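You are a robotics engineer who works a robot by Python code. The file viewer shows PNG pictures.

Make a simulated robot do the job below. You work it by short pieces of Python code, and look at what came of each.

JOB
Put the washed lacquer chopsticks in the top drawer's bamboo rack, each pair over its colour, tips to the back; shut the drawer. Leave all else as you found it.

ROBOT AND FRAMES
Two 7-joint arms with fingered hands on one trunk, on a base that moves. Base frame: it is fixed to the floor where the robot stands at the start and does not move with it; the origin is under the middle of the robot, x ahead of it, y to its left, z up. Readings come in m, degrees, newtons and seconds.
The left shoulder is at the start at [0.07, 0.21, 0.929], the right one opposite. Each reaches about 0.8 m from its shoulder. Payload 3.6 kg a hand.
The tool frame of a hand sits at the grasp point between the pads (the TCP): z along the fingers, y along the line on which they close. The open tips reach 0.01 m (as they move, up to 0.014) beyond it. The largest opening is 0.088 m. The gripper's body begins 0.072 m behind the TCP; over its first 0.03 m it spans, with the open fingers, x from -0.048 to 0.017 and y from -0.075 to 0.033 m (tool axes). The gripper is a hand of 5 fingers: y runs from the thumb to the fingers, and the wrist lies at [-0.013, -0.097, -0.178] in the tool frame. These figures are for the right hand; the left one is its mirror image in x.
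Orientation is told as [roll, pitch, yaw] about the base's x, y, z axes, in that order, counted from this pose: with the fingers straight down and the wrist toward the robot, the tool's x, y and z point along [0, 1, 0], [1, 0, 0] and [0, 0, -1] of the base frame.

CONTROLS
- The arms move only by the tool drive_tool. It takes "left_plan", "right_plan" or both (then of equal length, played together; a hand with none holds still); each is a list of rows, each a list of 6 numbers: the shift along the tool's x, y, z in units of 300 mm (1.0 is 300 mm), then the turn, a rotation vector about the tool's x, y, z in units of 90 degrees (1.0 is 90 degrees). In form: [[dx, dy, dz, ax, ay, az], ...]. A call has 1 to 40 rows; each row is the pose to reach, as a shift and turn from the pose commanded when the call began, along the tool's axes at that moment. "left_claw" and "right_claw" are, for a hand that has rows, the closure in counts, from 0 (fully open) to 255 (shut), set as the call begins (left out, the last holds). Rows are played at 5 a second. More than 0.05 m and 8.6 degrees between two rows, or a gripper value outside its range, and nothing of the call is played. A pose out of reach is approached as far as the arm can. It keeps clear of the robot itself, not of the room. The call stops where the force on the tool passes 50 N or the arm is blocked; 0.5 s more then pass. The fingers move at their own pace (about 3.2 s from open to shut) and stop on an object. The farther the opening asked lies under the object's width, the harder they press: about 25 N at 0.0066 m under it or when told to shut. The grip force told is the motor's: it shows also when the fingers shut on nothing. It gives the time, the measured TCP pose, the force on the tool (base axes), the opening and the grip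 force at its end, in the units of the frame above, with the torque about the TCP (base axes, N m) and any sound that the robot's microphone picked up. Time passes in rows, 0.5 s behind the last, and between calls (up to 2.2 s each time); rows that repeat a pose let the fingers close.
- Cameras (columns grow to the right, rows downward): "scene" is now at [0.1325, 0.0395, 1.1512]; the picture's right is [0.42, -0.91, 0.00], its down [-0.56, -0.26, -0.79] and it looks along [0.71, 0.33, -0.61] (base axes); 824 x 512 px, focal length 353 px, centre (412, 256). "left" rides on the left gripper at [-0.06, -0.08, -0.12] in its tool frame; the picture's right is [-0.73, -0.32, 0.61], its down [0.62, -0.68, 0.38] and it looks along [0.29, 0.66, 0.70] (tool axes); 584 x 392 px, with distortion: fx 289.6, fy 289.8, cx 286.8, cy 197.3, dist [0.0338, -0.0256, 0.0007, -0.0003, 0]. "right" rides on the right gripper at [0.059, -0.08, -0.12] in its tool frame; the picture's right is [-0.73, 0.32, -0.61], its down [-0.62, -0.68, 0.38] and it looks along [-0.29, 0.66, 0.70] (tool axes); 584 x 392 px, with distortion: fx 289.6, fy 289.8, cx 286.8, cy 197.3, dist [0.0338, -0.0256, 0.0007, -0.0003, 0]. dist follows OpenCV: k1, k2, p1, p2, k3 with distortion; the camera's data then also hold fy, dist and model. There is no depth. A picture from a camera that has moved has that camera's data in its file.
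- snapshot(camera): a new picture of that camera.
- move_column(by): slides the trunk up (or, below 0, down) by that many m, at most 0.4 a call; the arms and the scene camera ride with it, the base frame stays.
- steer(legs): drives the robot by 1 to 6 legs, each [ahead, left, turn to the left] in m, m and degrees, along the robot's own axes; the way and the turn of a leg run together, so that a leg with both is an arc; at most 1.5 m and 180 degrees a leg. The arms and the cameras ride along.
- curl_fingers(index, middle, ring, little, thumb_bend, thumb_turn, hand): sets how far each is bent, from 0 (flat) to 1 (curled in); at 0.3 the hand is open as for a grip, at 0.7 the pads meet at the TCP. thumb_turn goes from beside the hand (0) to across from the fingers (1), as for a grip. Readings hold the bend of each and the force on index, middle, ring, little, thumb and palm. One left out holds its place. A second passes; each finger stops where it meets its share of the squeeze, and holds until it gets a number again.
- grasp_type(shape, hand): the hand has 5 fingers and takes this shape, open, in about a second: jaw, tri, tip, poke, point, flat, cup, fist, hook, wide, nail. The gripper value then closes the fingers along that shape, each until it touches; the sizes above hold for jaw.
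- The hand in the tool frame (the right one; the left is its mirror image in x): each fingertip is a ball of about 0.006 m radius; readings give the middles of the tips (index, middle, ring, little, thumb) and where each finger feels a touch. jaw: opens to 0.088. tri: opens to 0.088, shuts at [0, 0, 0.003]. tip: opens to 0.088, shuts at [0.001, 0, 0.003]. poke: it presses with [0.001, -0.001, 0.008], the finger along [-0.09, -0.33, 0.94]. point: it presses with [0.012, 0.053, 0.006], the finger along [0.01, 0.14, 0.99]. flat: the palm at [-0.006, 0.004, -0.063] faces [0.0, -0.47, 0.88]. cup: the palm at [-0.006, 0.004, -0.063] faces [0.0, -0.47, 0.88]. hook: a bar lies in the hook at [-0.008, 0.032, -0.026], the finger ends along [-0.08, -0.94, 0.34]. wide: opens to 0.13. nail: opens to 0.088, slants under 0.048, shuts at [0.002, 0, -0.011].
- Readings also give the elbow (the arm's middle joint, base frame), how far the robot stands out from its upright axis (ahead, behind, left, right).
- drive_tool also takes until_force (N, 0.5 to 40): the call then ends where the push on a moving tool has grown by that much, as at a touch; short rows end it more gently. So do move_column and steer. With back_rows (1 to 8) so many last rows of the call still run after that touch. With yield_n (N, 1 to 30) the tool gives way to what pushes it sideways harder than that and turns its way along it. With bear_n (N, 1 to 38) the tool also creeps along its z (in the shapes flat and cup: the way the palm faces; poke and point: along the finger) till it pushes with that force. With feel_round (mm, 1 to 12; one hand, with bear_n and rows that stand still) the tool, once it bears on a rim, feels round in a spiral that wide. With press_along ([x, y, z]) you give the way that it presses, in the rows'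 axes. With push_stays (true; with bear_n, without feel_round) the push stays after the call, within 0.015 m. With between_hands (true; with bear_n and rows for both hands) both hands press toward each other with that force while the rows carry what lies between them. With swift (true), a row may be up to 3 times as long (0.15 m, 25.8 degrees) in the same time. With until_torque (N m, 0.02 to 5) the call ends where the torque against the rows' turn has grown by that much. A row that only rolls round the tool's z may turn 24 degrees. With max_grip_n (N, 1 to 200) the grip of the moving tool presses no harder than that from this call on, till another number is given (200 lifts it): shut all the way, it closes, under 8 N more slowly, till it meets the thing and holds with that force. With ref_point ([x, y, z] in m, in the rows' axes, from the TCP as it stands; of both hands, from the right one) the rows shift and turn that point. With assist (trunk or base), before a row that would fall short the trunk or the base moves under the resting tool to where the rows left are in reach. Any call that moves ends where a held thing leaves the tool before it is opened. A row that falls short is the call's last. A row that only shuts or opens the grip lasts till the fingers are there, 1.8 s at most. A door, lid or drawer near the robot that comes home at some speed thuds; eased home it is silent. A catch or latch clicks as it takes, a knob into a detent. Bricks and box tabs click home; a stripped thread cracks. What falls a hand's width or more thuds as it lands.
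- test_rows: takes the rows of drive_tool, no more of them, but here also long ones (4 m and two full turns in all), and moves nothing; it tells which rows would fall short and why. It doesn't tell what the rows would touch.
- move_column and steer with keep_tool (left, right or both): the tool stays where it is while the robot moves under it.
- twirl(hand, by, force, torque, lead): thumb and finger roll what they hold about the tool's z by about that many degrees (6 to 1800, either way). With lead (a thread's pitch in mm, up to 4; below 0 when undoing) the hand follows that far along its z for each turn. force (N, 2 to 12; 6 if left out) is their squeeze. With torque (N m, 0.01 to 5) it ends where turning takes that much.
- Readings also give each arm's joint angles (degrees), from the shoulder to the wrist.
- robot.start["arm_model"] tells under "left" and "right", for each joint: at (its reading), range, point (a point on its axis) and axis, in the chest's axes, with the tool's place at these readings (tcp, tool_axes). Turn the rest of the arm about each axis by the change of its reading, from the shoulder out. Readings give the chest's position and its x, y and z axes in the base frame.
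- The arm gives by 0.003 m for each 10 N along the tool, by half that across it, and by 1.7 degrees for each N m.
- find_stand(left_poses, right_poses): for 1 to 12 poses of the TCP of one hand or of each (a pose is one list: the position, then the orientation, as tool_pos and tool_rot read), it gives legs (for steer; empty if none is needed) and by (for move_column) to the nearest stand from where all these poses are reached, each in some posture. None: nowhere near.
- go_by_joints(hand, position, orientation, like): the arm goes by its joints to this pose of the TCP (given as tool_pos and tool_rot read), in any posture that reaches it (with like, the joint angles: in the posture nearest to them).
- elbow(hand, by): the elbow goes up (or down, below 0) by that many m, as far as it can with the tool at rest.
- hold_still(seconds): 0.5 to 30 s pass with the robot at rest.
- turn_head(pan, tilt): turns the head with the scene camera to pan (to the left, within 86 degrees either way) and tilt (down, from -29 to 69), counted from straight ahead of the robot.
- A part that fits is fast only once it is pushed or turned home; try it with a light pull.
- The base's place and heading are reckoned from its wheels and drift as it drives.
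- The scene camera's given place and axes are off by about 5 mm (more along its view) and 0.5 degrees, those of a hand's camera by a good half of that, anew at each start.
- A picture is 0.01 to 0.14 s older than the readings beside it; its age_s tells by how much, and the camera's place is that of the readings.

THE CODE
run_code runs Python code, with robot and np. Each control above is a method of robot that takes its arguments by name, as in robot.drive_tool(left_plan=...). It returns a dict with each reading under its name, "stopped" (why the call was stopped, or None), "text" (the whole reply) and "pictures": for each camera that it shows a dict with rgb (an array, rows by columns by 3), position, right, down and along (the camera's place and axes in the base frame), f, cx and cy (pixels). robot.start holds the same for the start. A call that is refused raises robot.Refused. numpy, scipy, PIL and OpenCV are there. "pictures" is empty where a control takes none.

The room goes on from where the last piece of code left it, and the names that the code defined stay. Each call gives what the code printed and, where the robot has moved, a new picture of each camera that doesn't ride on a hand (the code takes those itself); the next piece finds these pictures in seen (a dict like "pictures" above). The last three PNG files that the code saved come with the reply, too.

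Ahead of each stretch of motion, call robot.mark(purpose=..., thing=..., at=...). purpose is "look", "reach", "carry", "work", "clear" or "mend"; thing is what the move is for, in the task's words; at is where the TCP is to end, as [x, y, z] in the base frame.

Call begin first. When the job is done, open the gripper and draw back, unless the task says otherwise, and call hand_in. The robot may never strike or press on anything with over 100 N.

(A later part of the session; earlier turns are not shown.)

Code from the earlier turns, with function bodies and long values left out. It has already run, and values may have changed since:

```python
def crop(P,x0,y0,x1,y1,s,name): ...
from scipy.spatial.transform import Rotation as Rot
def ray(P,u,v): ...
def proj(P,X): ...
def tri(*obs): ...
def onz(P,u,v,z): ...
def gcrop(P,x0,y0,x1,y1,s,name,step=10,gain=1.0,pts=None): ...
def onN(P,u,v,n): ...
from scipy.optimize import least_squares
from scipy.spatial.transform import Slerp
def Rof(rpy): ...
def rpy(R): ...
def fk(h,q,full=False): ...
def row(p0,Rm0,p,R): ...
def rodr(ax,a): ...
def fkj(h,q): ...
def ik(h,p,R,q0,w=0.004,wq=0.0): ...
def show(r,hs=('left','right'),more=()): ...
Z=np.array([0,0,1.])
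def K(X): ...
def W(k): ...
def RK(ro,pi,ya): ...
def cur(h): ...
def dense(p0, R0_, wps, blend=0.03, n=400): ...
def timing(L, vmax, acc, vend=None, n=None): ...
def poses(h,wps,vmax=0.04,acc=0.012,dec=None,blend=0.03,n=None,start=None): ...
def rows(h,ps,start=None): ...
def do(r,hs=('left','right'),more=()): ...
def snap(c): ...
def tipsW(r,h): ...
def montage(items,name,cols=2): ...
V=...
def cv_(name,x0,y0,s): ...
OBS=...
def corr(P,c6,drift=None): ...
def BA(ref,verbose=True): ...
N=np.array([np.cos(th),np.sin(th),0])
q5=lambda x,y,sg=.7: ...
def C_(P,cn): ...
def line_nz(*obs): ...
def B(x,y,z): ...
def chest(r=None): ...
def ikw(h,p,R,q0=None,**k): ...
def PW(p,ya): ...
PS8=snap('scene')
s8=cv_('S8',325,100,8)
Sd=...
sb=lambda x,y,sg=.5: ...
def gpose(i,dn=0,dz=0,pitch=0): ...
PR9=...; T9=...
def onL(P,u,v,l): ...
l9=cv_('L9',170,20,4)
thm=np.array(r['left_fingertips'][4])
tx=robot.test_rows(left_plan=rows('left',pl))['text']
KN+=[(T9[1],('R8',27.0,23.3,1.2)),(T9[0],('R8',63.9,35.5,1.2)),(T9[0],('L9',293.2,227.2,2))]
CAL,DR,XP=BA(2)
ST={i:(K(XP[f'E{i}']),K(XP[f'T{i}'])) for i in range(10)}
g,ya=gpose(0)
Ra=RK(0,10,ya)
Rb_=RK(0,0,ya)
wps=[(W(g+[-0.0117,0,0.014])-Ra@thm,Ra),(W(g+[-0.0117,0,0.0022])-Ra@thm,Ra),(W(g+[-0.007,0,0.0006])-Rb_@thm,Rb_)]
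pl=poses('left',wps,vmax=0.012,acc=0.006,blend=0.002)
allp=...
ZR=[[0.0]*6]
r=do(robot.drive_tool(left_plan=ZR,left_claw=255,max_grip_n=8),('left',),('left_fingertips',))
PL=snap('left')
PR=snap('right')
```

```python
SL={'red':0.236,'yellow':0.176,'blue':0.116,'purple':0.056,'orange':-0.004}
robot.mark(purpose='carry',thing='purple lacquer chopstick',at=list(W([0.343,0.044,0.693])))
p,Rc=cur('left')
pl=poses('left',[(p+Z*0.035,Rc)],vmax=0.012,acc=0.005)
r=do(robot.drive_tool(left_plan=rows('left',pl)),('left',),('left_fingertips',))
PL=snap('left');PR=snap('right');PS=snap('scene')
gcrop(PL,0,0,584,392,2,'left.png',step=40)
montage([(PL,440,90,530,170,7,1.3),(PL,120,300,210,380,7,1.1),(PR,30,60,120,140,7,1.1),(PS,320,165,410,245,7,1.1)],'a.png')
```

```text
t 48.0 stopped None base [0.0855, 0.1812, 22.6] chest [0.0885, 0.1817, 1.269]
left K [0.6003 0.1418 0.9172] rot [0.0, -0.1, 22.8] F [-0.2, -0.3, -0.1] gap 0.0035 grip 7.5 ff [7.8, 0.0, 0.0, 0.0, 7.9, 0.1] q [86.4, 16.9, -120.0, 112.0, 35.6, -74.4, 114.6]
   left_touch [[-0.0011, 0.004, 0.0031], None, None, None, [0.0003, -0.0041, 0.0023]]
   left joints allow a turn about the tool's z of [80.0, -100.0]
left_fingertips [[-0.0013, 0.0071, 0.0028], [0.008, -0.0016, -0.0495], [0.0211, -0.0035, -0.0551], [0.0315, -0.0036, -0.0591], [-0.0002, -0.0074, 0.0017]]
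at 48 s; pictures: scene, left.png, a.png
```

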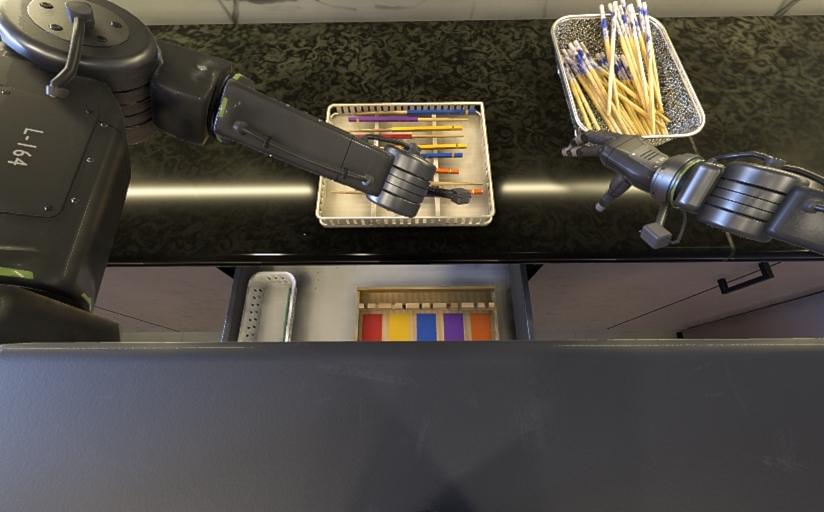

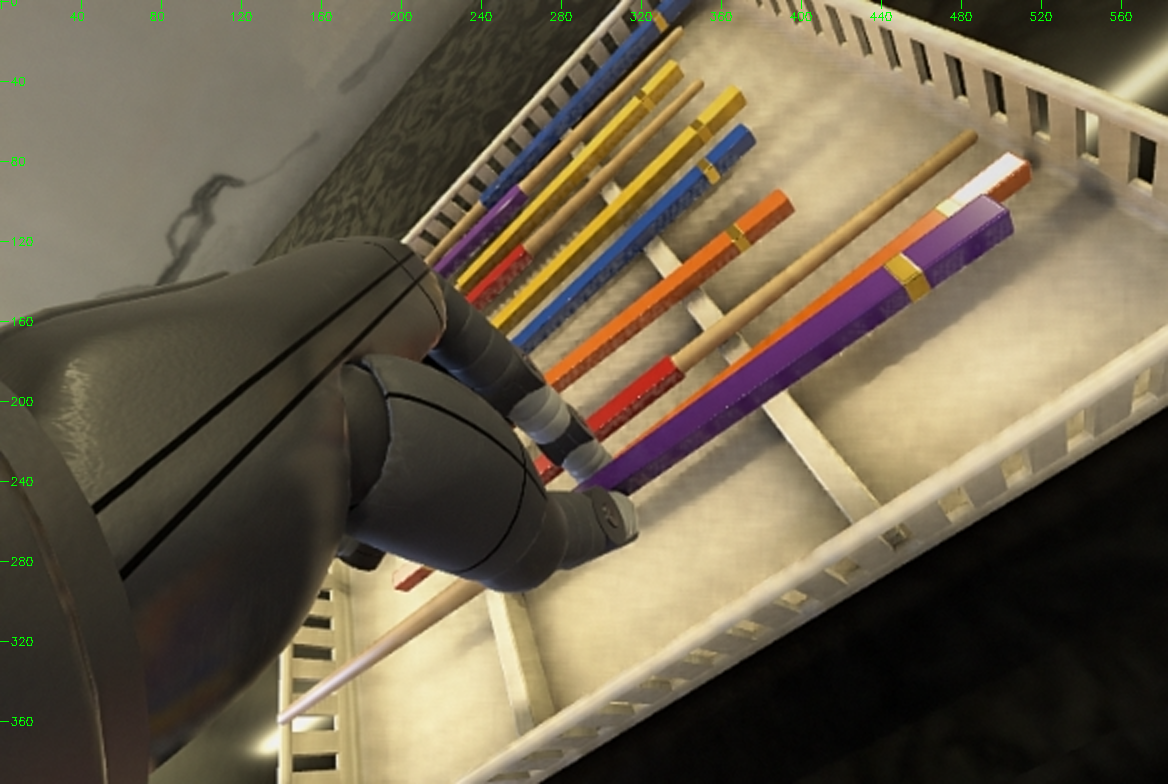

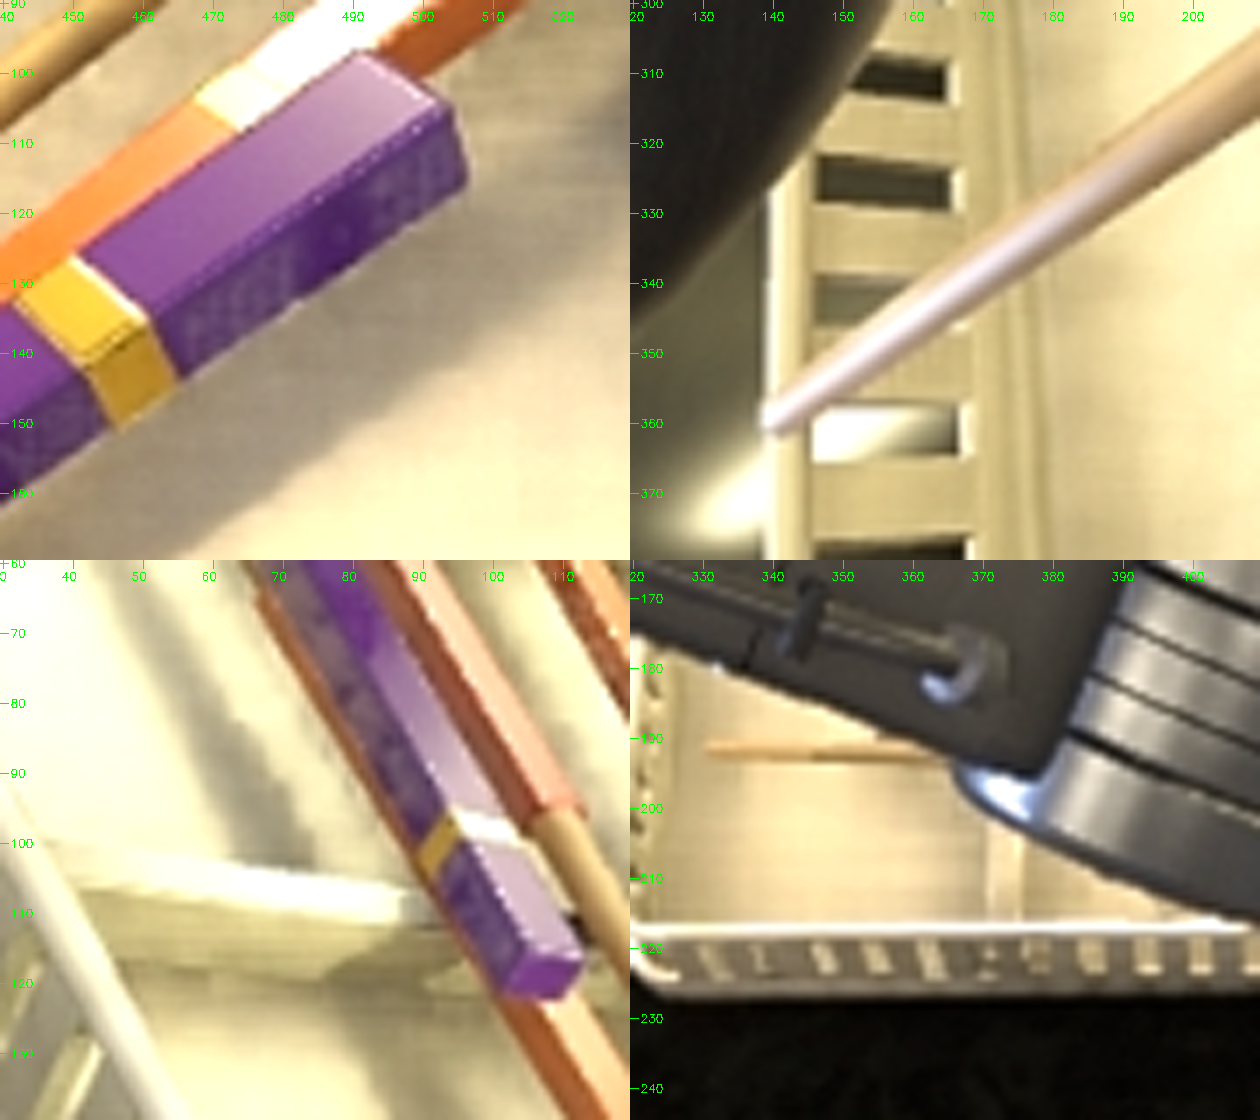

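```python
LS=0.2488;WB=0.0078
# stick frame = tool-like axes (x along tool x, y along tool y, z down); sgn=+1 left hand (tip at +x), -1 right hand
def spt(name,sgn):
    w=WB/2
    return {'E':[0,0,0],'T':[sgn*LS,0,0],'M':[sgn*0.144,0,0],'ft':[0,w,-w],'nt':[0,-w,-w],'nb':[0,-w,w],'fb':[0,w,w]}[name]
def fit_stick(h,r,obs,lines=(),sp=0.001):
    sgn=1 if h=='left' else -1;p=np.array(r[h+'_tool_pos']);Rt=Rof(r[h+'_tool_rot'])
    ft=np.array(r[h+'_fingertips']);c=(ft[0]+ft[4])/2
    def f(x):
        Rs=Rot.from_rotvec(x[3:]).as_matrix();res=[]
        for P,nm,u,v,sg in obs:
            res+=list((proj(P,p+Rt@(x[:3]+Rs@spt(nm,sgn)))[0]-[u,v])/sg)
        for P,u,v,sg in lines:
            o,d=ray(P,u,v);a=p+Rt@x[:3];uu=Rt@Rs[:,0];n=np.cross(d,uu);res.append((o-a)@n/np.linalg.norm(n)/sg)
        res+=list((Rs.T@(c-x[:3]))[1:]/sp)+[x[3]/0.2]
        return np.array(res)
    s=least_squares(f,[-sgn*0.103,0,0.003,0,0,0],x_scale=0.01);x=s.x;Rs=Rot.from_rotvec(x[3:]).as_matrix()
    print('E',x[:3]*1000,'T',(x[:3]+Rs@spt('T',sgn))*1000,'rot',np.degrees(x[3:]),'res',s.fun.round(1))
    return x[:3],Rs
def mp(x0,y0,s,ox=0,oy=0): return lambda x,y:(x0+(x-ox)/s-.5,y0+(y-oy)/s-.5)
Lc,Rc_,Sc=C_(PL,'left'),C_(PR,'right'),C_(PS,'scene')
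m1=mp(440,90,7);m2=mp(120,300,7,630);m3=mp(30,60,7,0,560);m4=mp(320,165,7,630,560)
own=[(Lc,'ft',*m1(358,44),.6),(Lc,'nt',*m1(453,103),.6),(Lc,'nb',*m1(470,186),.6),(Lc,'T',*m2(766,423),1)]
fit_stick('left',r,own)
G=fit_stick('left',r,own+[(Rc_,'ft',*m3(586,958),.6),(Rc_,'nt',*m3(526,953),.6),(Rc_,'nb',*m3(503,993),.6),(Rc_,'fb',*m3(561,1001),.6),(Sc,'T',*m4(705,747),.6)])
```

```text
E [-100.9381   -4.1218    1.2197] T [147.4593   9.519    4.9737] rot [ 2.5998 -0.7935  3.1621] res [-1.6 -1.6  0.7  0.5  0.9  1.1 -0.1  0.3 -1.5 -0.4  0.2]
E [-100.6861   -4.3705    0.429 ] T [147.6701   9.7152   5.1416] rot [ 0.3457 -1.0761  3.249 ] res [-1.8 -2.5  0.7  0.5  0.1  0.5 -0.1  0.2  1.3  0.2 -1.6 -1.6 -3.   1.1  0.4  1.8 -0.7  0.4 -1.4 -0.1  0. ]
at 48 s; pictures: none, as the robot has not moved
```

```python
WB=0.0073
G=fit_stick('left',r,own+[(Rc_,'ft',*m3(586,958),.6),(Rc_,'nt',*m3(526,953),.6),(Rc_,'nb',*m3(503,993),.6),(Rc_,'fb',*m3(561,1001),.6),(Sc,'T',*m4(705,747),.6)])
S8=C_(PS8,'scene');col=PS8['rgb'][255:272,420:440].mean((1,2));print(col.round())
print('counter edge',K(onz(S8,430,263.5,0.815)))
RACK=dict(n=0.364,zt=0.6925,yaw=0.0,dl=0.0)
def place_pose(h,G,l,zc,dn=0,lean=0):
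    # tool pose that puts the stick's axis level, along n, centred on the rack, at (l, zc)
    sgn=1 if h=='left' else -1;E,Rs=G
    Rw=RK(0,lean,-90*sgn+RACK['yaw']);Rt=Rw@Rs.T
    mid=E+Rs@np.array([sgn*LS/2,0,0])
    return W([RACK['n']+dn,l+RACK['dl'],zc])-Rt@mid,Rt
def stick_ends(h,G,p,R):
    sgn=1 if h=='left' else -1;return K(p+R@G[0]),K(p+R@(G[0]+G[1]@spt('T',sgn)))
def carry_plan(h,G,l,zh=0.709):
    p,Rc=cur(h);a=place_pose(h,G,l,0.885,dn=-0.008);b=place_pose(h,G,l,0.80,dn=-0.004);c=place_pose(h,G,l,zh)
    sl=Slerp([0,1],Rot.from_matrix([Rc,a[1]]));k0=K(p);k1=K(a[0])
    f=(k0[0]-0.40)/(k0[0]-k1[0]);m=p+(a[0]-p)*f;m[2]=0.917
    return poses(h,[(m,sl(f).as_matrix()),a,b,c],vmax=0.034,acc=0.008,dec=0.005,blend=0.025)
lt=SL['purple']+0.012
pl=carry_plan('left',G,lt)
for p_,R_ in pl: print(*stick_ends('left',G,p_,R_))
tx=robot.test_rows(left_plan=rows('left',pl))['text'];print(len(pl),tx[:300])
```

```text
E [-100.7054   -4.4429    0.3774] T [147.6459   9.7143   5.1317] rot [ 0.8373 -1.0716  3.2701] res [-0.7 -1.4  0.2  0.4 -0.4 -0.7 -0.1  0.2  0.5  0.5 -1.3 -1.2 -2.3  0.7 -0.1  1.3 -0.7  0.4 -1.4 -0.   0.1]
[  6.   5.   5.   4.   9.  27.   9.   1.  23.  81. 123. 121. 119. 118. 116. 119. 120.]
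counter edge [0.5074 0.1107 0.815 ]
[0.5897 0.0401 0.9168] [0.6088 0.2881 0.9121]
[0.5766 0.0382 0.9168] [0.6074 0.2851 0.9121]
[0.5571 0.0359 0.9167] [0.6053 0.28   0.9122]
[0.5312 0.0336 0.9166] [0.6021 0.272  0.9122]
[0.504  0.032  0.9165] [0.5984 0.2622 0.9124]
[0.4771 0.0314 0.9164] [0.5941 0.251  0.9125]
[0.4507 0.0317 0.9163] [0.589  0.2385 0.9126]
[0.4249 0.0328 0.9162] [0.5832 0.2248 0.9128]
[0.3997 0.0347 0.916 ] [0.5763 0.2099 0.913 ]
[0.3752 0.0374 0.9159] [0.5685 0.194  0.9132]
[0.3514 0.0407 0.9157] [0.5594 0.1772 0.9134]
[0.3285 0.0445 0.9155] [0.5491 0.1596 0.9136]
[0.3065 0.0488 0.9138] [0.5375 0.1413 0.9122]
[0.2855 0.0535 0.9072] [0.5245 0.1224 0.9061]
[0.2653 0.0586 0.8993] [0.5101 0.1032 0.8986]
[0.2462 0.0638 0.8914] [0.4942 0.0837 0.891 ]
[0.2339 0.0685 0.8758] [0.4827 0.0685 0.8758]
[0.2335 0.068  0.8452] [0.4823 0.068  0.8452]
[0.235  0.068  0.8119] [0.4838 0.068  0.8119]
[0.2364 0.068  0.7825] [0.4852 0.068  0.7825]
[0.2374 0.068  0.758 ] [0.4862 0.068  0.758 ]
[0.2383 0.068  0.7384] [0.4871 0.068  0.7384]
[0.239  0.068  0.7237] [0.4878 0.068  0.7237]
[0.2394 0.068  0.7139] [0.4882 0.068  0.7139]
[0.2396 0.068  0.709 ] [0.4884 0.068  0.709 ]
25 every row is in reach
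left fingertips at the last pose, as now bent (base frame): [[0.292, 0.188, 0.709], [0.294, 0.2, 0.761], [0.305, 0.208, 0.767], [0.314, 0.212, 0.771], [0.286, 0.202, 0.709]]
at 48 s; pictures: scene
```

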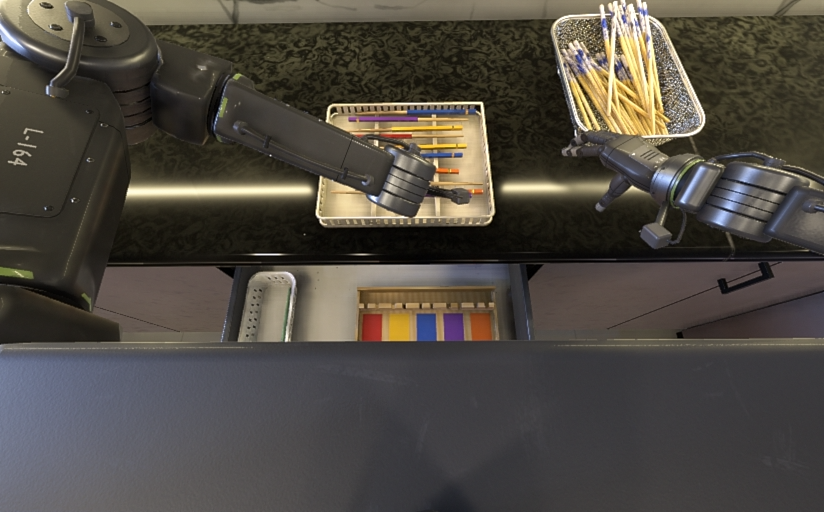

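```python
r=do(robot.drive_tool(left_plan=rows('left',pl)),('left',),('left_fingertips','left_elbow'))
print(K(pl[-1][0]),rpy(pl[-1][1]),stick_ends('left',G,*cur('left')))
PL=snap('left');PS=snap('scene');PR=snap('right')
def teeth(): return W(np.array([[n,l,RACK['zt']] for n in(0.272,0.4565) for l in SL.values()]))
gcrop(PL,0,0,584,392,2,'left.png',step=40,gain=1.2,pts=proj(C_(PL,'left'),np.vstack([teeth(),W(np.array(stick_ends('left',G,*cur('left'))))])))
gcrop(PS,350,270,505,345,8,'a.png',gain=1.5,pts=proj(C_(PS,'scene'),np.vstack([teeth(),W(np.array(stick_ends('left',G,*cur('left'))))])))
```

```text
t 53.5 stopped None base [0.0855, 0.1812, 22.6] chest [0.0883, 0.1827, 1.2699]
left K [0.3415 0.0673 0.7116] rot [0.8, -0.8, -64.0] F [-1.2, -0.1, 0.4] gap 0.004 grip 8.3 ff [7.6, 0.1, 0.0, 0.1, 7.6, 0.1] q [48.3, 12.7, -128.7, 97.3, -1.8, -31.7, 55.3]
   left_touch [[-0.0004, 0.0035, 0.0033], None, None, None, [-0.0009, -0.0044, 0.0019]]
   left joints allow a turn about the tool's z of [30.0, -110.0]
left_fingertips [[-0.0013, 0.0071, 0.0028], [0.008, -0.0016, -0.0495], [0.0211, -0.0035, -0.0551], [0.0315, -0.0036, -0.0591], [-0.0013, -0.0077, 0.0024]]
left_elbow [0.2478, 0.5288, 1.0531]
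[0.3404 0.0693 0.7113] [  1.0472  -0.8674 -64.1376] (array([0.2407, 0.0658, 0.7098]), array([0.4895, 0.0664, 0.7087]))
at 53 s; pictures: scene, left.png, a.png
```

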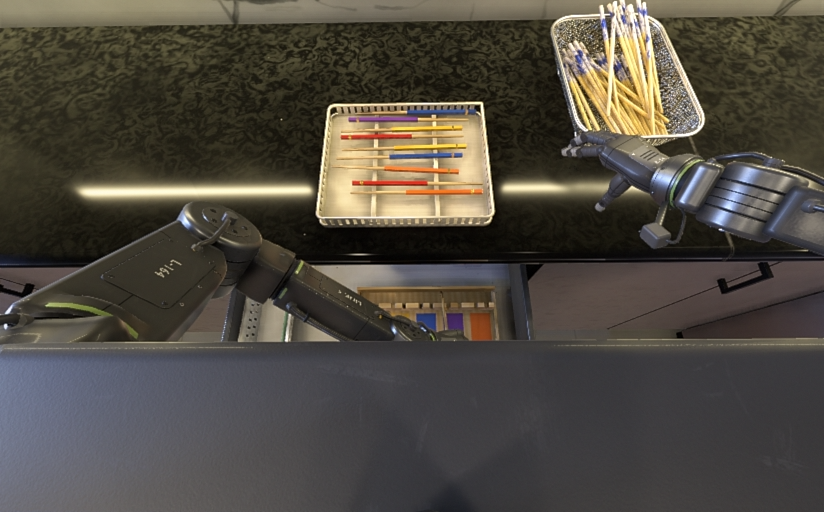

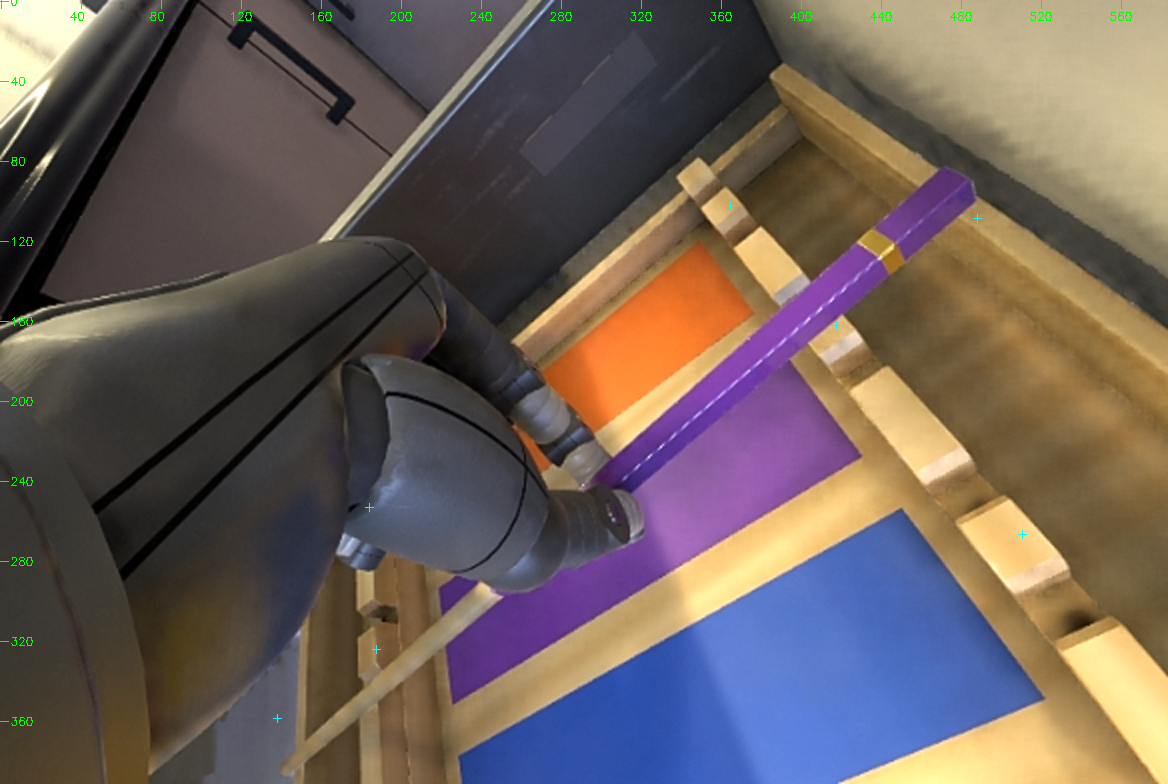

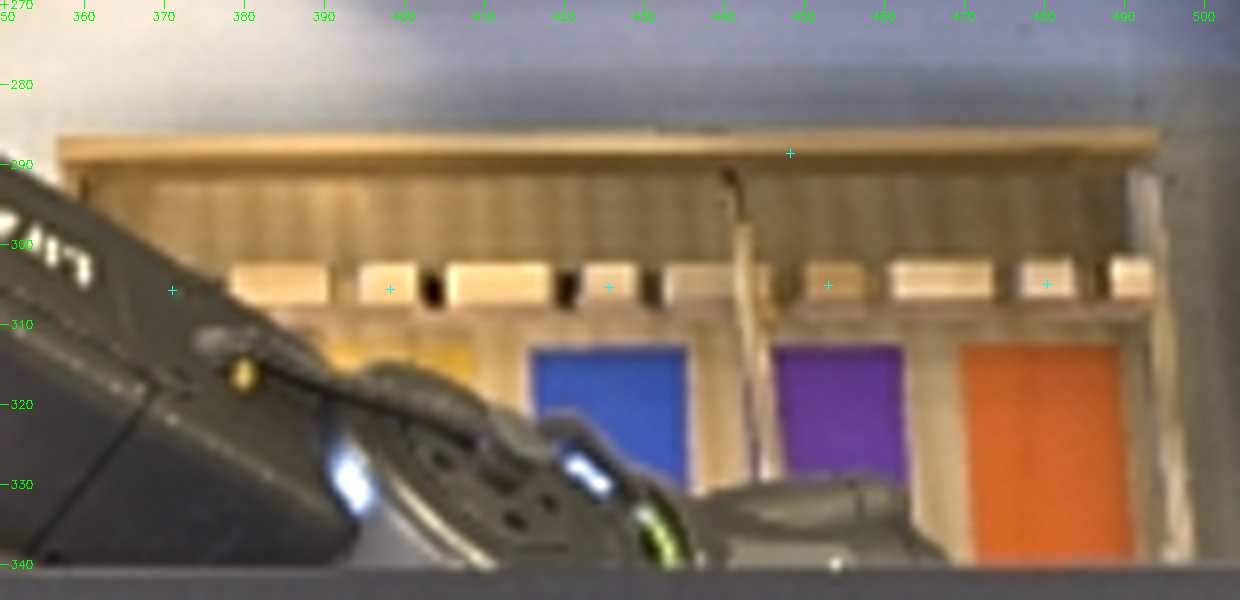

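```python
PLa=PL;PL=snap('left');PS=snap('scene');PL10=PL;PS10=PS
print(np.abs(PL['rgb'].astype(int)-PLa['rgb']).mean(),PL['position']-PLa['position'])
gcrop(PL,325,20,584,365,4,'left.png',step=20,gain=1.15)
gcrop(PL,130,270,260,392,8,'a.png',step=10,gain=1.3)
montage([(PL,430,70,520,150,7,1.3),(PLa,430,70,520,150,7,1.3)],'b.png')
```

```text
8.393443935793496 [0. 0. 0.]
at 53 s; pictures: left.png, a.png, b.png
```

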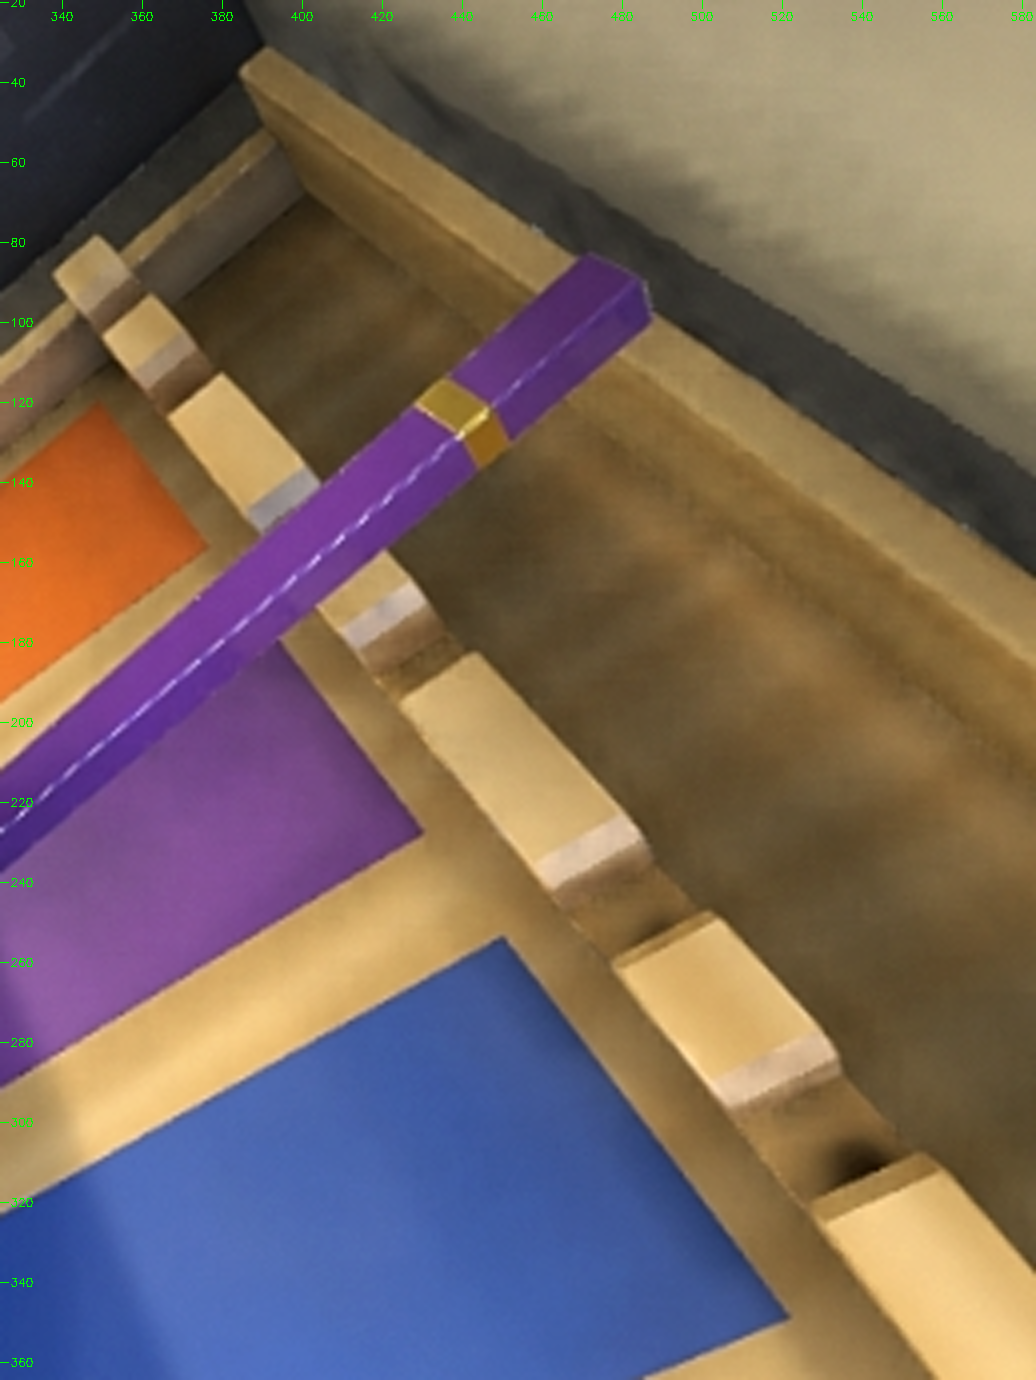

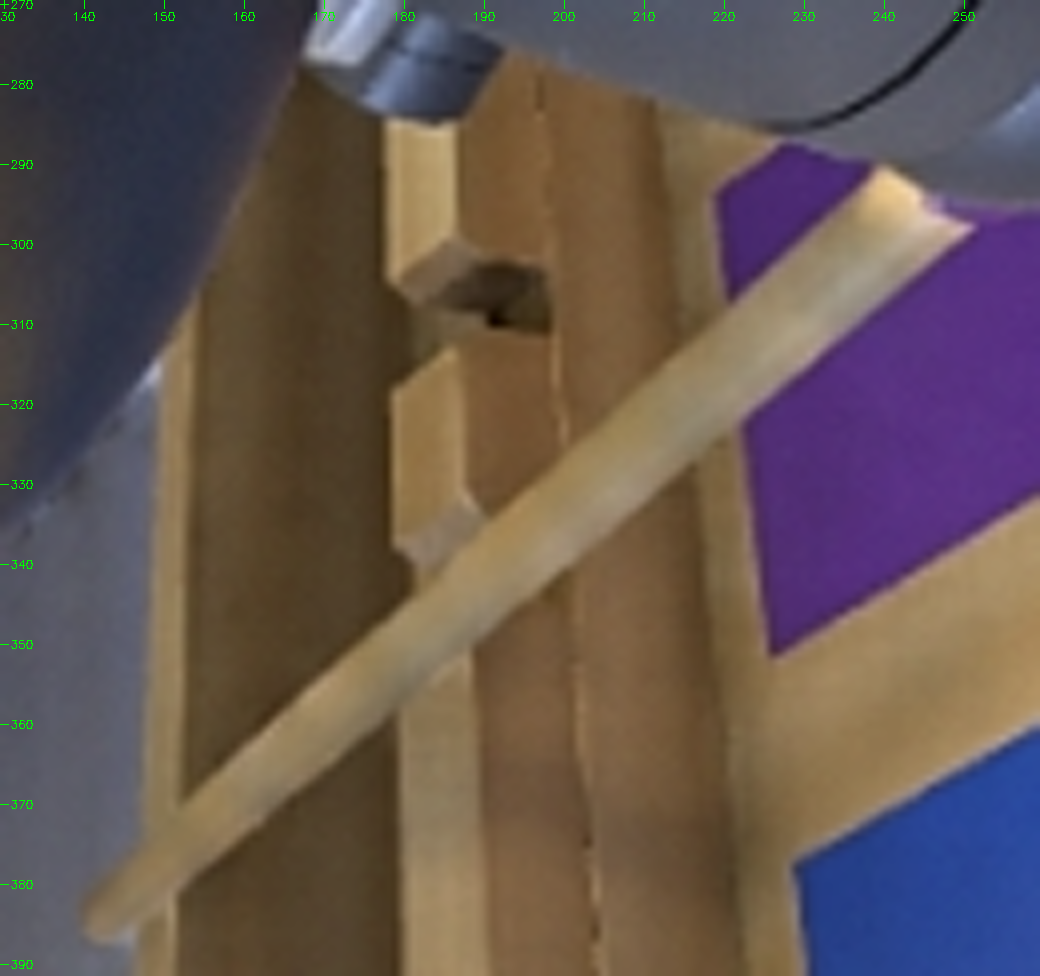

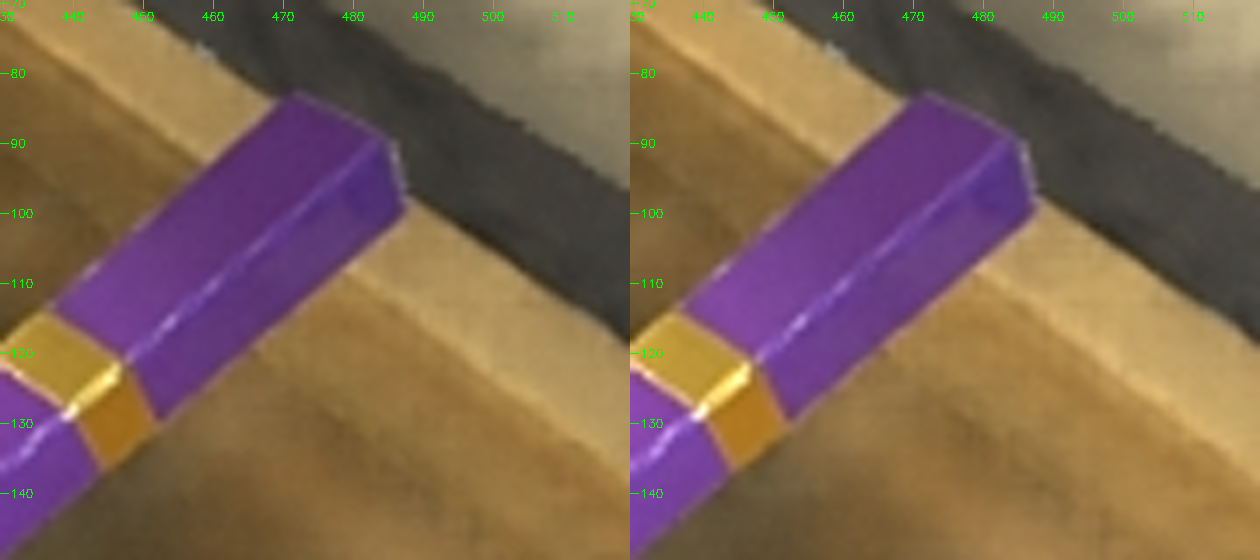

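```python
V['L10']=(PL10,'left',2);V['S10']=(PS10,'scene',2);u=cv_('L10',325,20,4);w_=cv_('L10',130,270,8);s10=cv_('S10',350,270,8)
OBS['k_purL']+=[w_(771,657)];OBS['k_purR']+=[w_(715,190),s10(902,345)];OBS['k_blueR']+=[w_(793,861),s10(685,346)];OBS['b7']+=[w_(429,447)];OBS['k_blueL']+=[s10(531,347)];OBS['k_orL']+=[s10(961,345)];OBS['k_orR']+=[s10(1117,344)]
OBS['f5']=[sb(565,1393),u(716,1003,1)];OBS['f7']=[sb(788,1453),u(355,576,1.5)];OBS['f9']=[sb(1024,1515),u(144,335,1)]
CAL,DR,XP=BA(2)
for k in ('b1','b5','b7','b9','f5','f7','f9','k_blueR','k_purL','k_purR'): print(k,K(XP[k]))
Lc,Sc=C_(PL10,'left'),C_(PS10,'scene');zf=XP['k_purL'][2];zt=XP['f5'][2]
for nm,xy in [('blueR',(504,936)),('blueL',(791,1318)),('purL',(425,832)),('orL',(209,547)),('orR',(98,402)),('wall foot',(306,193))]: print(nm,K(onz(Lc,*u(*xy)[1:3],zf)))
for xy in [(622,972),(721,920),(817,1031),(706,1089),(826,1224),(941,1168),(402,705),(476,654),(619,815),(530,870)]: print('top',K(onz(Lc,*u(*xy)[1:3],zt)))
nf=K(onz(Lc,*u(706,1089)[1:3],zt))[0]
for xy in [(728,1113),(813,1200),(551,895),(613,958),(744,1116)]: print('face',K(onN(Lc,*u(*xy)[1:3],nf)))
nb=K(onz(Lc,*w_(465,495)[1:3],XP['b7'][2]))[0]
for xy in [(457,238),(480,260),(548,268),(552,335),(480,326),(457,347)]: print('back face',K(onN(Lc,*w_(*xy)[1:3],nb)))
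nw=K(onz(Lc,*u(306,193)[1:3],zf))[0];print('wall top',K(onN(Lc,*u(241,72)[1:3],nw)),K(onN(Lc,*u(1030,680)[1:3],nw)))
print('back wall inner top',line_nz((Lc,*w_(190,550)[1:3]),(Sc,*s10(850,148)[1:3])))
m1=mp(430,70,7)
own=[(Lc,'ft',*m1(297,89),.6),(Lc,'nt',*m1(394,139),.6),(Lc,'nb',*m1(409,213),.6),(Lc,'T',*w_(95,927)[1:3],.7)]
fit_stick('left',r,own)
G=fit_stick('left',r,own,[(Sc,*s10(743,240)[1:3],.0007),(Sc,*s10(758,365)[1:3],.001)]);print(stick_ends('left',G,*cur('left')))
```

```text
rms 0.4235440995953748 max 3.235980003535019
scene [-2.9605  1.3242  3.8801] [-0.4728 -0.3706  0.5528] sd [1.7617 1.3337 0.8972] [0.1111 0.1383 0.0929]
left [-2.0478  4.6728  4.9265] [ 0.0386  0.1794 -0.2161] sd [0.6096 0.6536 0.6392] [0.1302 0.1264 0.0907]
right [ 0.8124 -0.2254  2.0304] [-0.0482 -0.199  -0.1051] sd [0.9143 1.0311 1.013 ] [0.1459 0.1253 0.107 ]
{0: (array([ 0.5025, -1.7162]), np.float64(0.078344590543485)), 1: (array([-0.4018, -1.2214]), np.float64(0.1924121874311607))}
b1 [0.4565 0.2347 0.6951]
b5 [0.4573 0.1155 0.6941]
b7 [0.457  0.0558 0.6947]
b9 [ 0.4568 -0.0043  0.6951]
f5 [0.2738 0.1152 0.6907]
f7 [0.2732 0.0557 0.6938]
f9 [ 0.2734 -0.0046  0.6936]
k_blueR [0.4454 0.0932 0.6691]
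k_purL [0.4454 0.0771 0.6689]
k_purR [0.4456 0.0329 0.6686]
blueR [0.2861 0.0937 0.6689]
blueL [0.2862 0.1378 0.6689]
purL [0.2861 0.0776 0.6689]
orL [0.286  0.0177 0.6689]
orR [ 0.2862 -0.0266  0.6689]
wall foot [ 0.2371 -0.0338  0.6689]
top [0.2787 0.1091 0.6907]
top [0.269  0.1091 0.6907]
top [0.2692 0.1208 0.6907]
top [0.2795 0.1211 0.6907]
top [0.2787 0.1338 0.6907]
top [0.2691 0.1335 0.6907]
top [0.2788 0.0722 0.6907]
top [0.2691 0.0719 0.6907]
top [0.2694 0.0959 0.6907]
top [0.2793 0.0962 0.6907]
face [0.2795 0.1256 0.7039]
face [0.2795 0.1371 0.7459]
face [0.2795 0.1036 0.703 ]
face [0.2795 0.121  0.7396]
face [0.2795 0.1323 0.7439]
back face [0.4531 0.0384 0.6943]
back face [0.4531 0.0402 0.6919]
back face [0.4531 0.0399 0.6843]
back face [0.4531 0.0465 0.6844]
back face [0.4531 0.0466 0.6923]
back face [0.4531 0.0488 0.6949]
wall top [ 0.2371 -0.036   0.6961] [0.2371 0.1041 0.6918]
back wall inner top [0.4961 0.6933]
E [-105.3445    5.5346    0.9325] T [143.0487  -7.9464   5.4628] rot [-1.8535 -0.9935 -3.1228] res [-0.6 -0.3  0.3  0.   0.2  0.3 -0.   0.  -0.2 -0.2 -0.2]
E [-104.9326    4.8769    0.0143] T [143.5073  -7.2484   5.6735] rot [-1.9601 -1.2559 -2.8157] res [-0.7 -0.4  0.3  0.1  0.2  0.4 -0.2 -1.3  2.1  0.5 -0.1  0.2 -0.2]
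(array([0.2371, 0.0562, 0.7102]), array([0.4844, 0.083 , 0.7078]))
at 53 s; pictures: none, as the robot has not moved
```

```python
RACK.update(n=0.3658,zt=0.6935,dl=-0.0005)
def mv(h,wps,**k):
    kw={a:k.pop(a) for a in list(k) if a in('until_force','max_grip_n','claw')}
    if 'claw' in kw: kw[h+'_claw']=kw.pop('claw')
    pl=poses(h,wps,**k);r=do(robot.drive_tool(**{h+'_plan':rows(h,pl)},**kw),(h,))
    p,R=cur(h);print('rows',len(pl),'err mm',K(p-wps[-1][0])*1000,'deg',K(np.degrees(Rot.from_matrix(R@wps[-1][1].T).as_rotvec())),'tips',np.array(r[h+'_fingertips'])[[0,1,4]].tolist());return r
def look(h,G,l):
    global PH,PS,Hc,Sc
    PH=snap(h);PS=snap('scene');Hc=C_(PH,h);Sc=C_(PS,'scene')
    e=W(np.array(stick_ends(h,G,*cur(h))));tg=W(np.array([[n,l+RACK['dl'],RACK['zt']] for n in(0.274,0.4575)]))
    print('ends',K(e).tolist())
    gcrop(PH,*((100,20,584,392) if h=='left' else (0,20,484,392)),3,'hand.png',step=20,gain=1.2,pts=proj(Hc,np.vstack([e,tg])))
    gcrop(PS,350,270,505,345,8,'a.png',gain=1.5,pts=proj(Sc,np.vstack([e,tg])))
r=mv('left',[place_pose('left',G,lt,0.7005)],vmax=0.012,acc=0.006)
look('left',G,lt)
```

```text
t 55.0 stopped None base [0.0855, 0.1812, 22.6] chest [0.0882, 0.1819, 1.2691]
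left K [0.3471 0.0684 0.7034] rot [1.3, 1.9, -69.9] F [0.0, 0.6, -0.1] gap 0.004 grip 8.2 ff [7.5, 0.1, 0.0, 0.0, 7.6, 0.0] q [49.1, 11.1, -128.4, 94.3, 8.6, -28.8, 42.3]
   left_touch [[-0.0016, 0.0033, 0.0028], None, None, None, [0.0004, -0.0032, 0.0019]]
   left joints allow a turn about the tool's z of [20.0, -110.0]
rows 5 err mm [0.7044 1.176  0.5059] deg [-0.0942 -0.0879  0.292 ] tips [[-0.0013, 0.0071, 0.0028], [0.008, -0.0016, -0.0495], [-0.0003, -0.0079, 0.0018]]
ends [[0.24210787293828398, 0.06813674191434689, 0.7008446844614916], [0.49090434918657355, 0.06940498323728975, 0.7012254342232336]]
at 55 s; pictures: scene, hand.png, a.png
```

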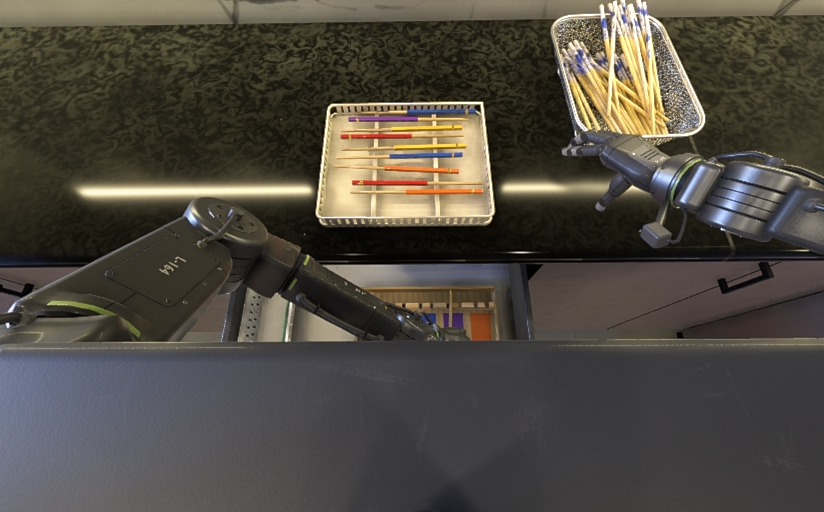

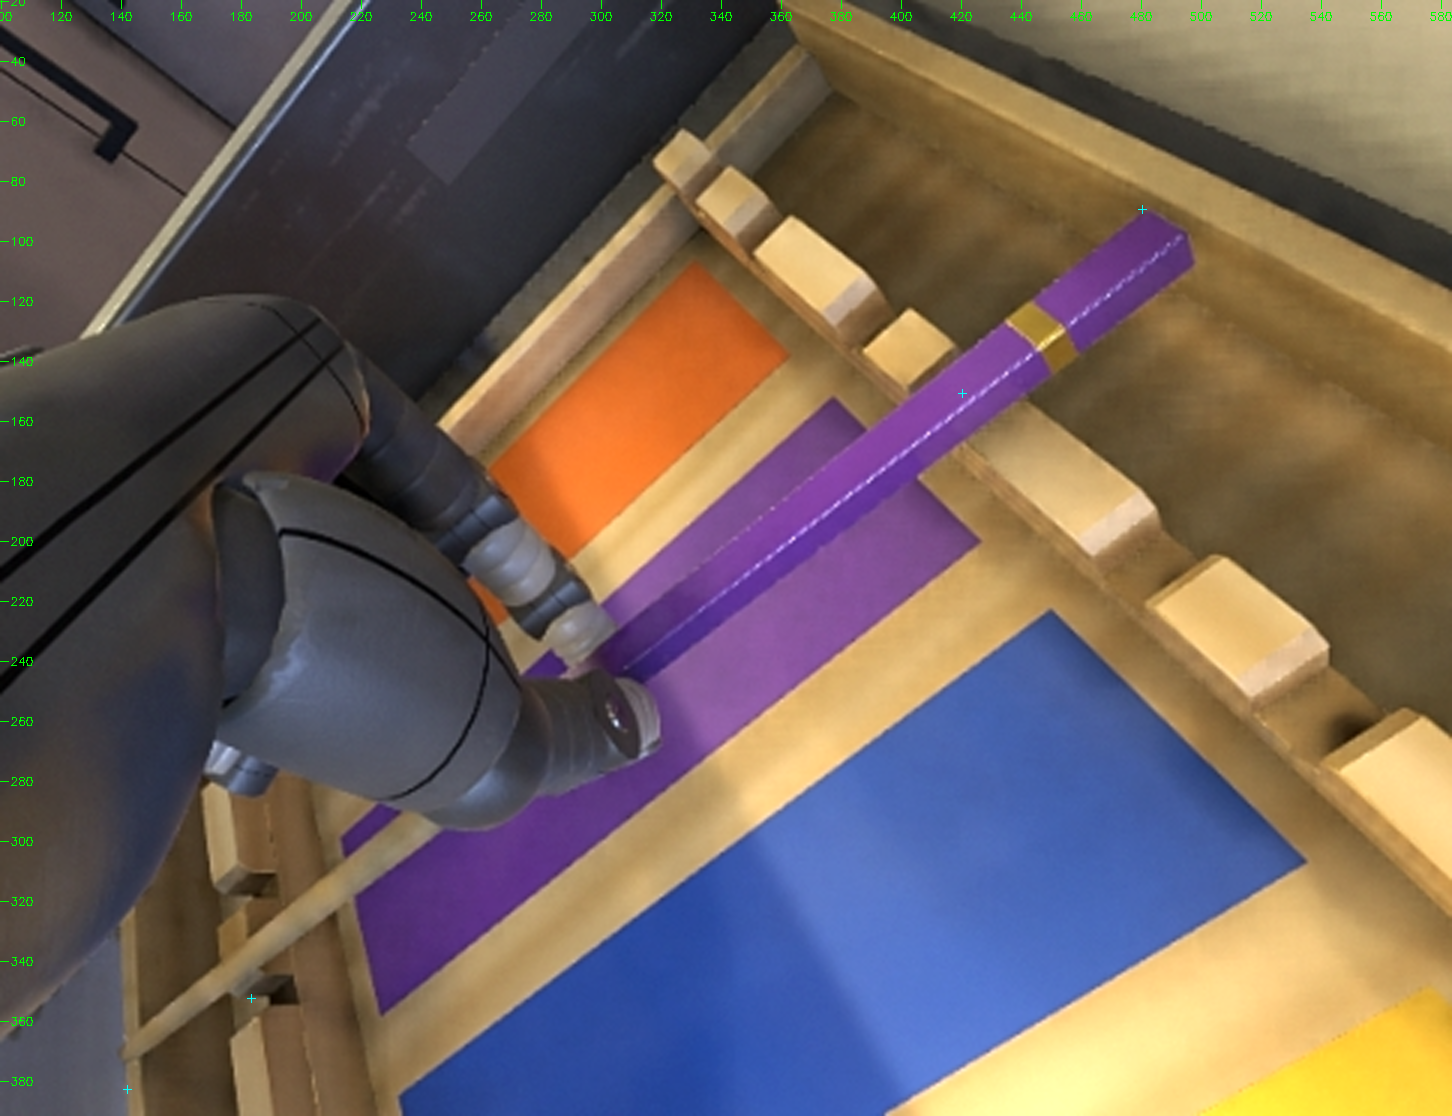

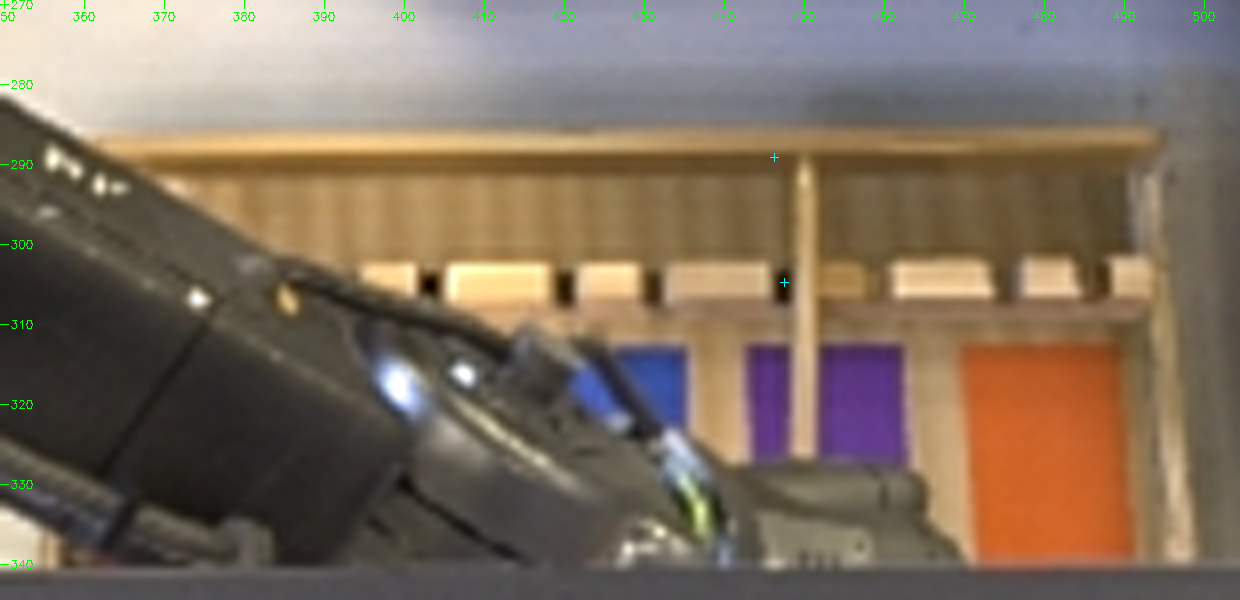

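```python
hm=mp(100,20,3);sm=mp(350,270,8)
own=[(Hc,'ft',*hm(1146,209),.7),(Hc,'nt',*hm(1188,233),.7),(Hc,'nb',*hm(1195,265),.7),(Hc,'T',*hm(127,1054),.8)]
G=fit_stick('left',r,own,[(Sc,*sm(805,200),.0007),(Sc,*sm(804,400),.0007)]);print(stick_ends('left',G,*cur('left')))
def place2(h,G,lf,lb,zf,zb,dn=0):
    # stick axis through (front comb, lf, zf) and (back comb, lb, zb)
    sgn=1 if h=='left' else -1;E,Rs=G
    a=W([0.274,lf+RACK['dl'],zf]);b=W([0.4576,lb+RACK['dl'],zb]);x=(b-a)/np.linalg.norm(b-a)*sgn
    y=np.cross(-Z,x);y/=np.linalg.norm(y);Rw=np.array([x,y,np.cross(x,y)]).T;Rt=Rw@Rs.T
    return (a+b)/2+N*dn-Rt@(E+Rs@np.array([sgn*LS/2,0,0])),Rt
r=mv('left',[place2('left',G,lt,lt,0.697,0.701),place2('left',G,lt,lt,0.6895,0.699)],vmax=0.008,acc=0.005,blend=0.002,until_force=3)
look('left',G,lt)
```

```text
E [-103.8394   -1.4143    0.1158] T [144.8769   0.7906   6.1802] rot [ 0.1258 -1.3962  0.5094] res [-0.2 -0.5  0.   0.   0.   0.5 -0.2 -0.8  0.6  0.8  0.1 -0.3  0. ]
(array([0.2435, 0.0744, 0.701 ]), array([0.4919, 0.0613, 0.7005]))
t 56.5 stopped None base [0.0855, 0.1812, 22.6] chest [0.088, 0.1819, 1.2694]
left K [0.3447 0.067  0.6962] rot [4.5, -0.3, -67.2] F [-0.7, 0.1, 1.4] gap 0.0043 grip 8.1 ff [7.6, 0.0, 0.1, 0.0, 7.6, 0.1] q [41.6, 14.8, -122.0, 93.5, 0.9, -30.8, 40.0]
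   left_touch [[-0.0014, 0.0031, 0.0031], None, None, None, [0.0, -0.0044, 0.0012]]
   left joints allow a turn about the tool's z of [30.0, -110.0]
rows 5 err mm [-0.3973 -0.0384  0.3692] deg [-0.1411 -0.1434 -0.2997] tips [[-0.0013, 0.0071, 0.0028], [0.008, -0.0016, -0.0495], [-0.0003, -0.0079, 0.0018]]
ends [[0.24119315613569156, 0.06798304088125096, 0.6879300947676071], [0.48962449844833034, 0.06671587892657492, 0.7014098001546369]]
at 56 s; pictures: scene, hand.png, a.png
```

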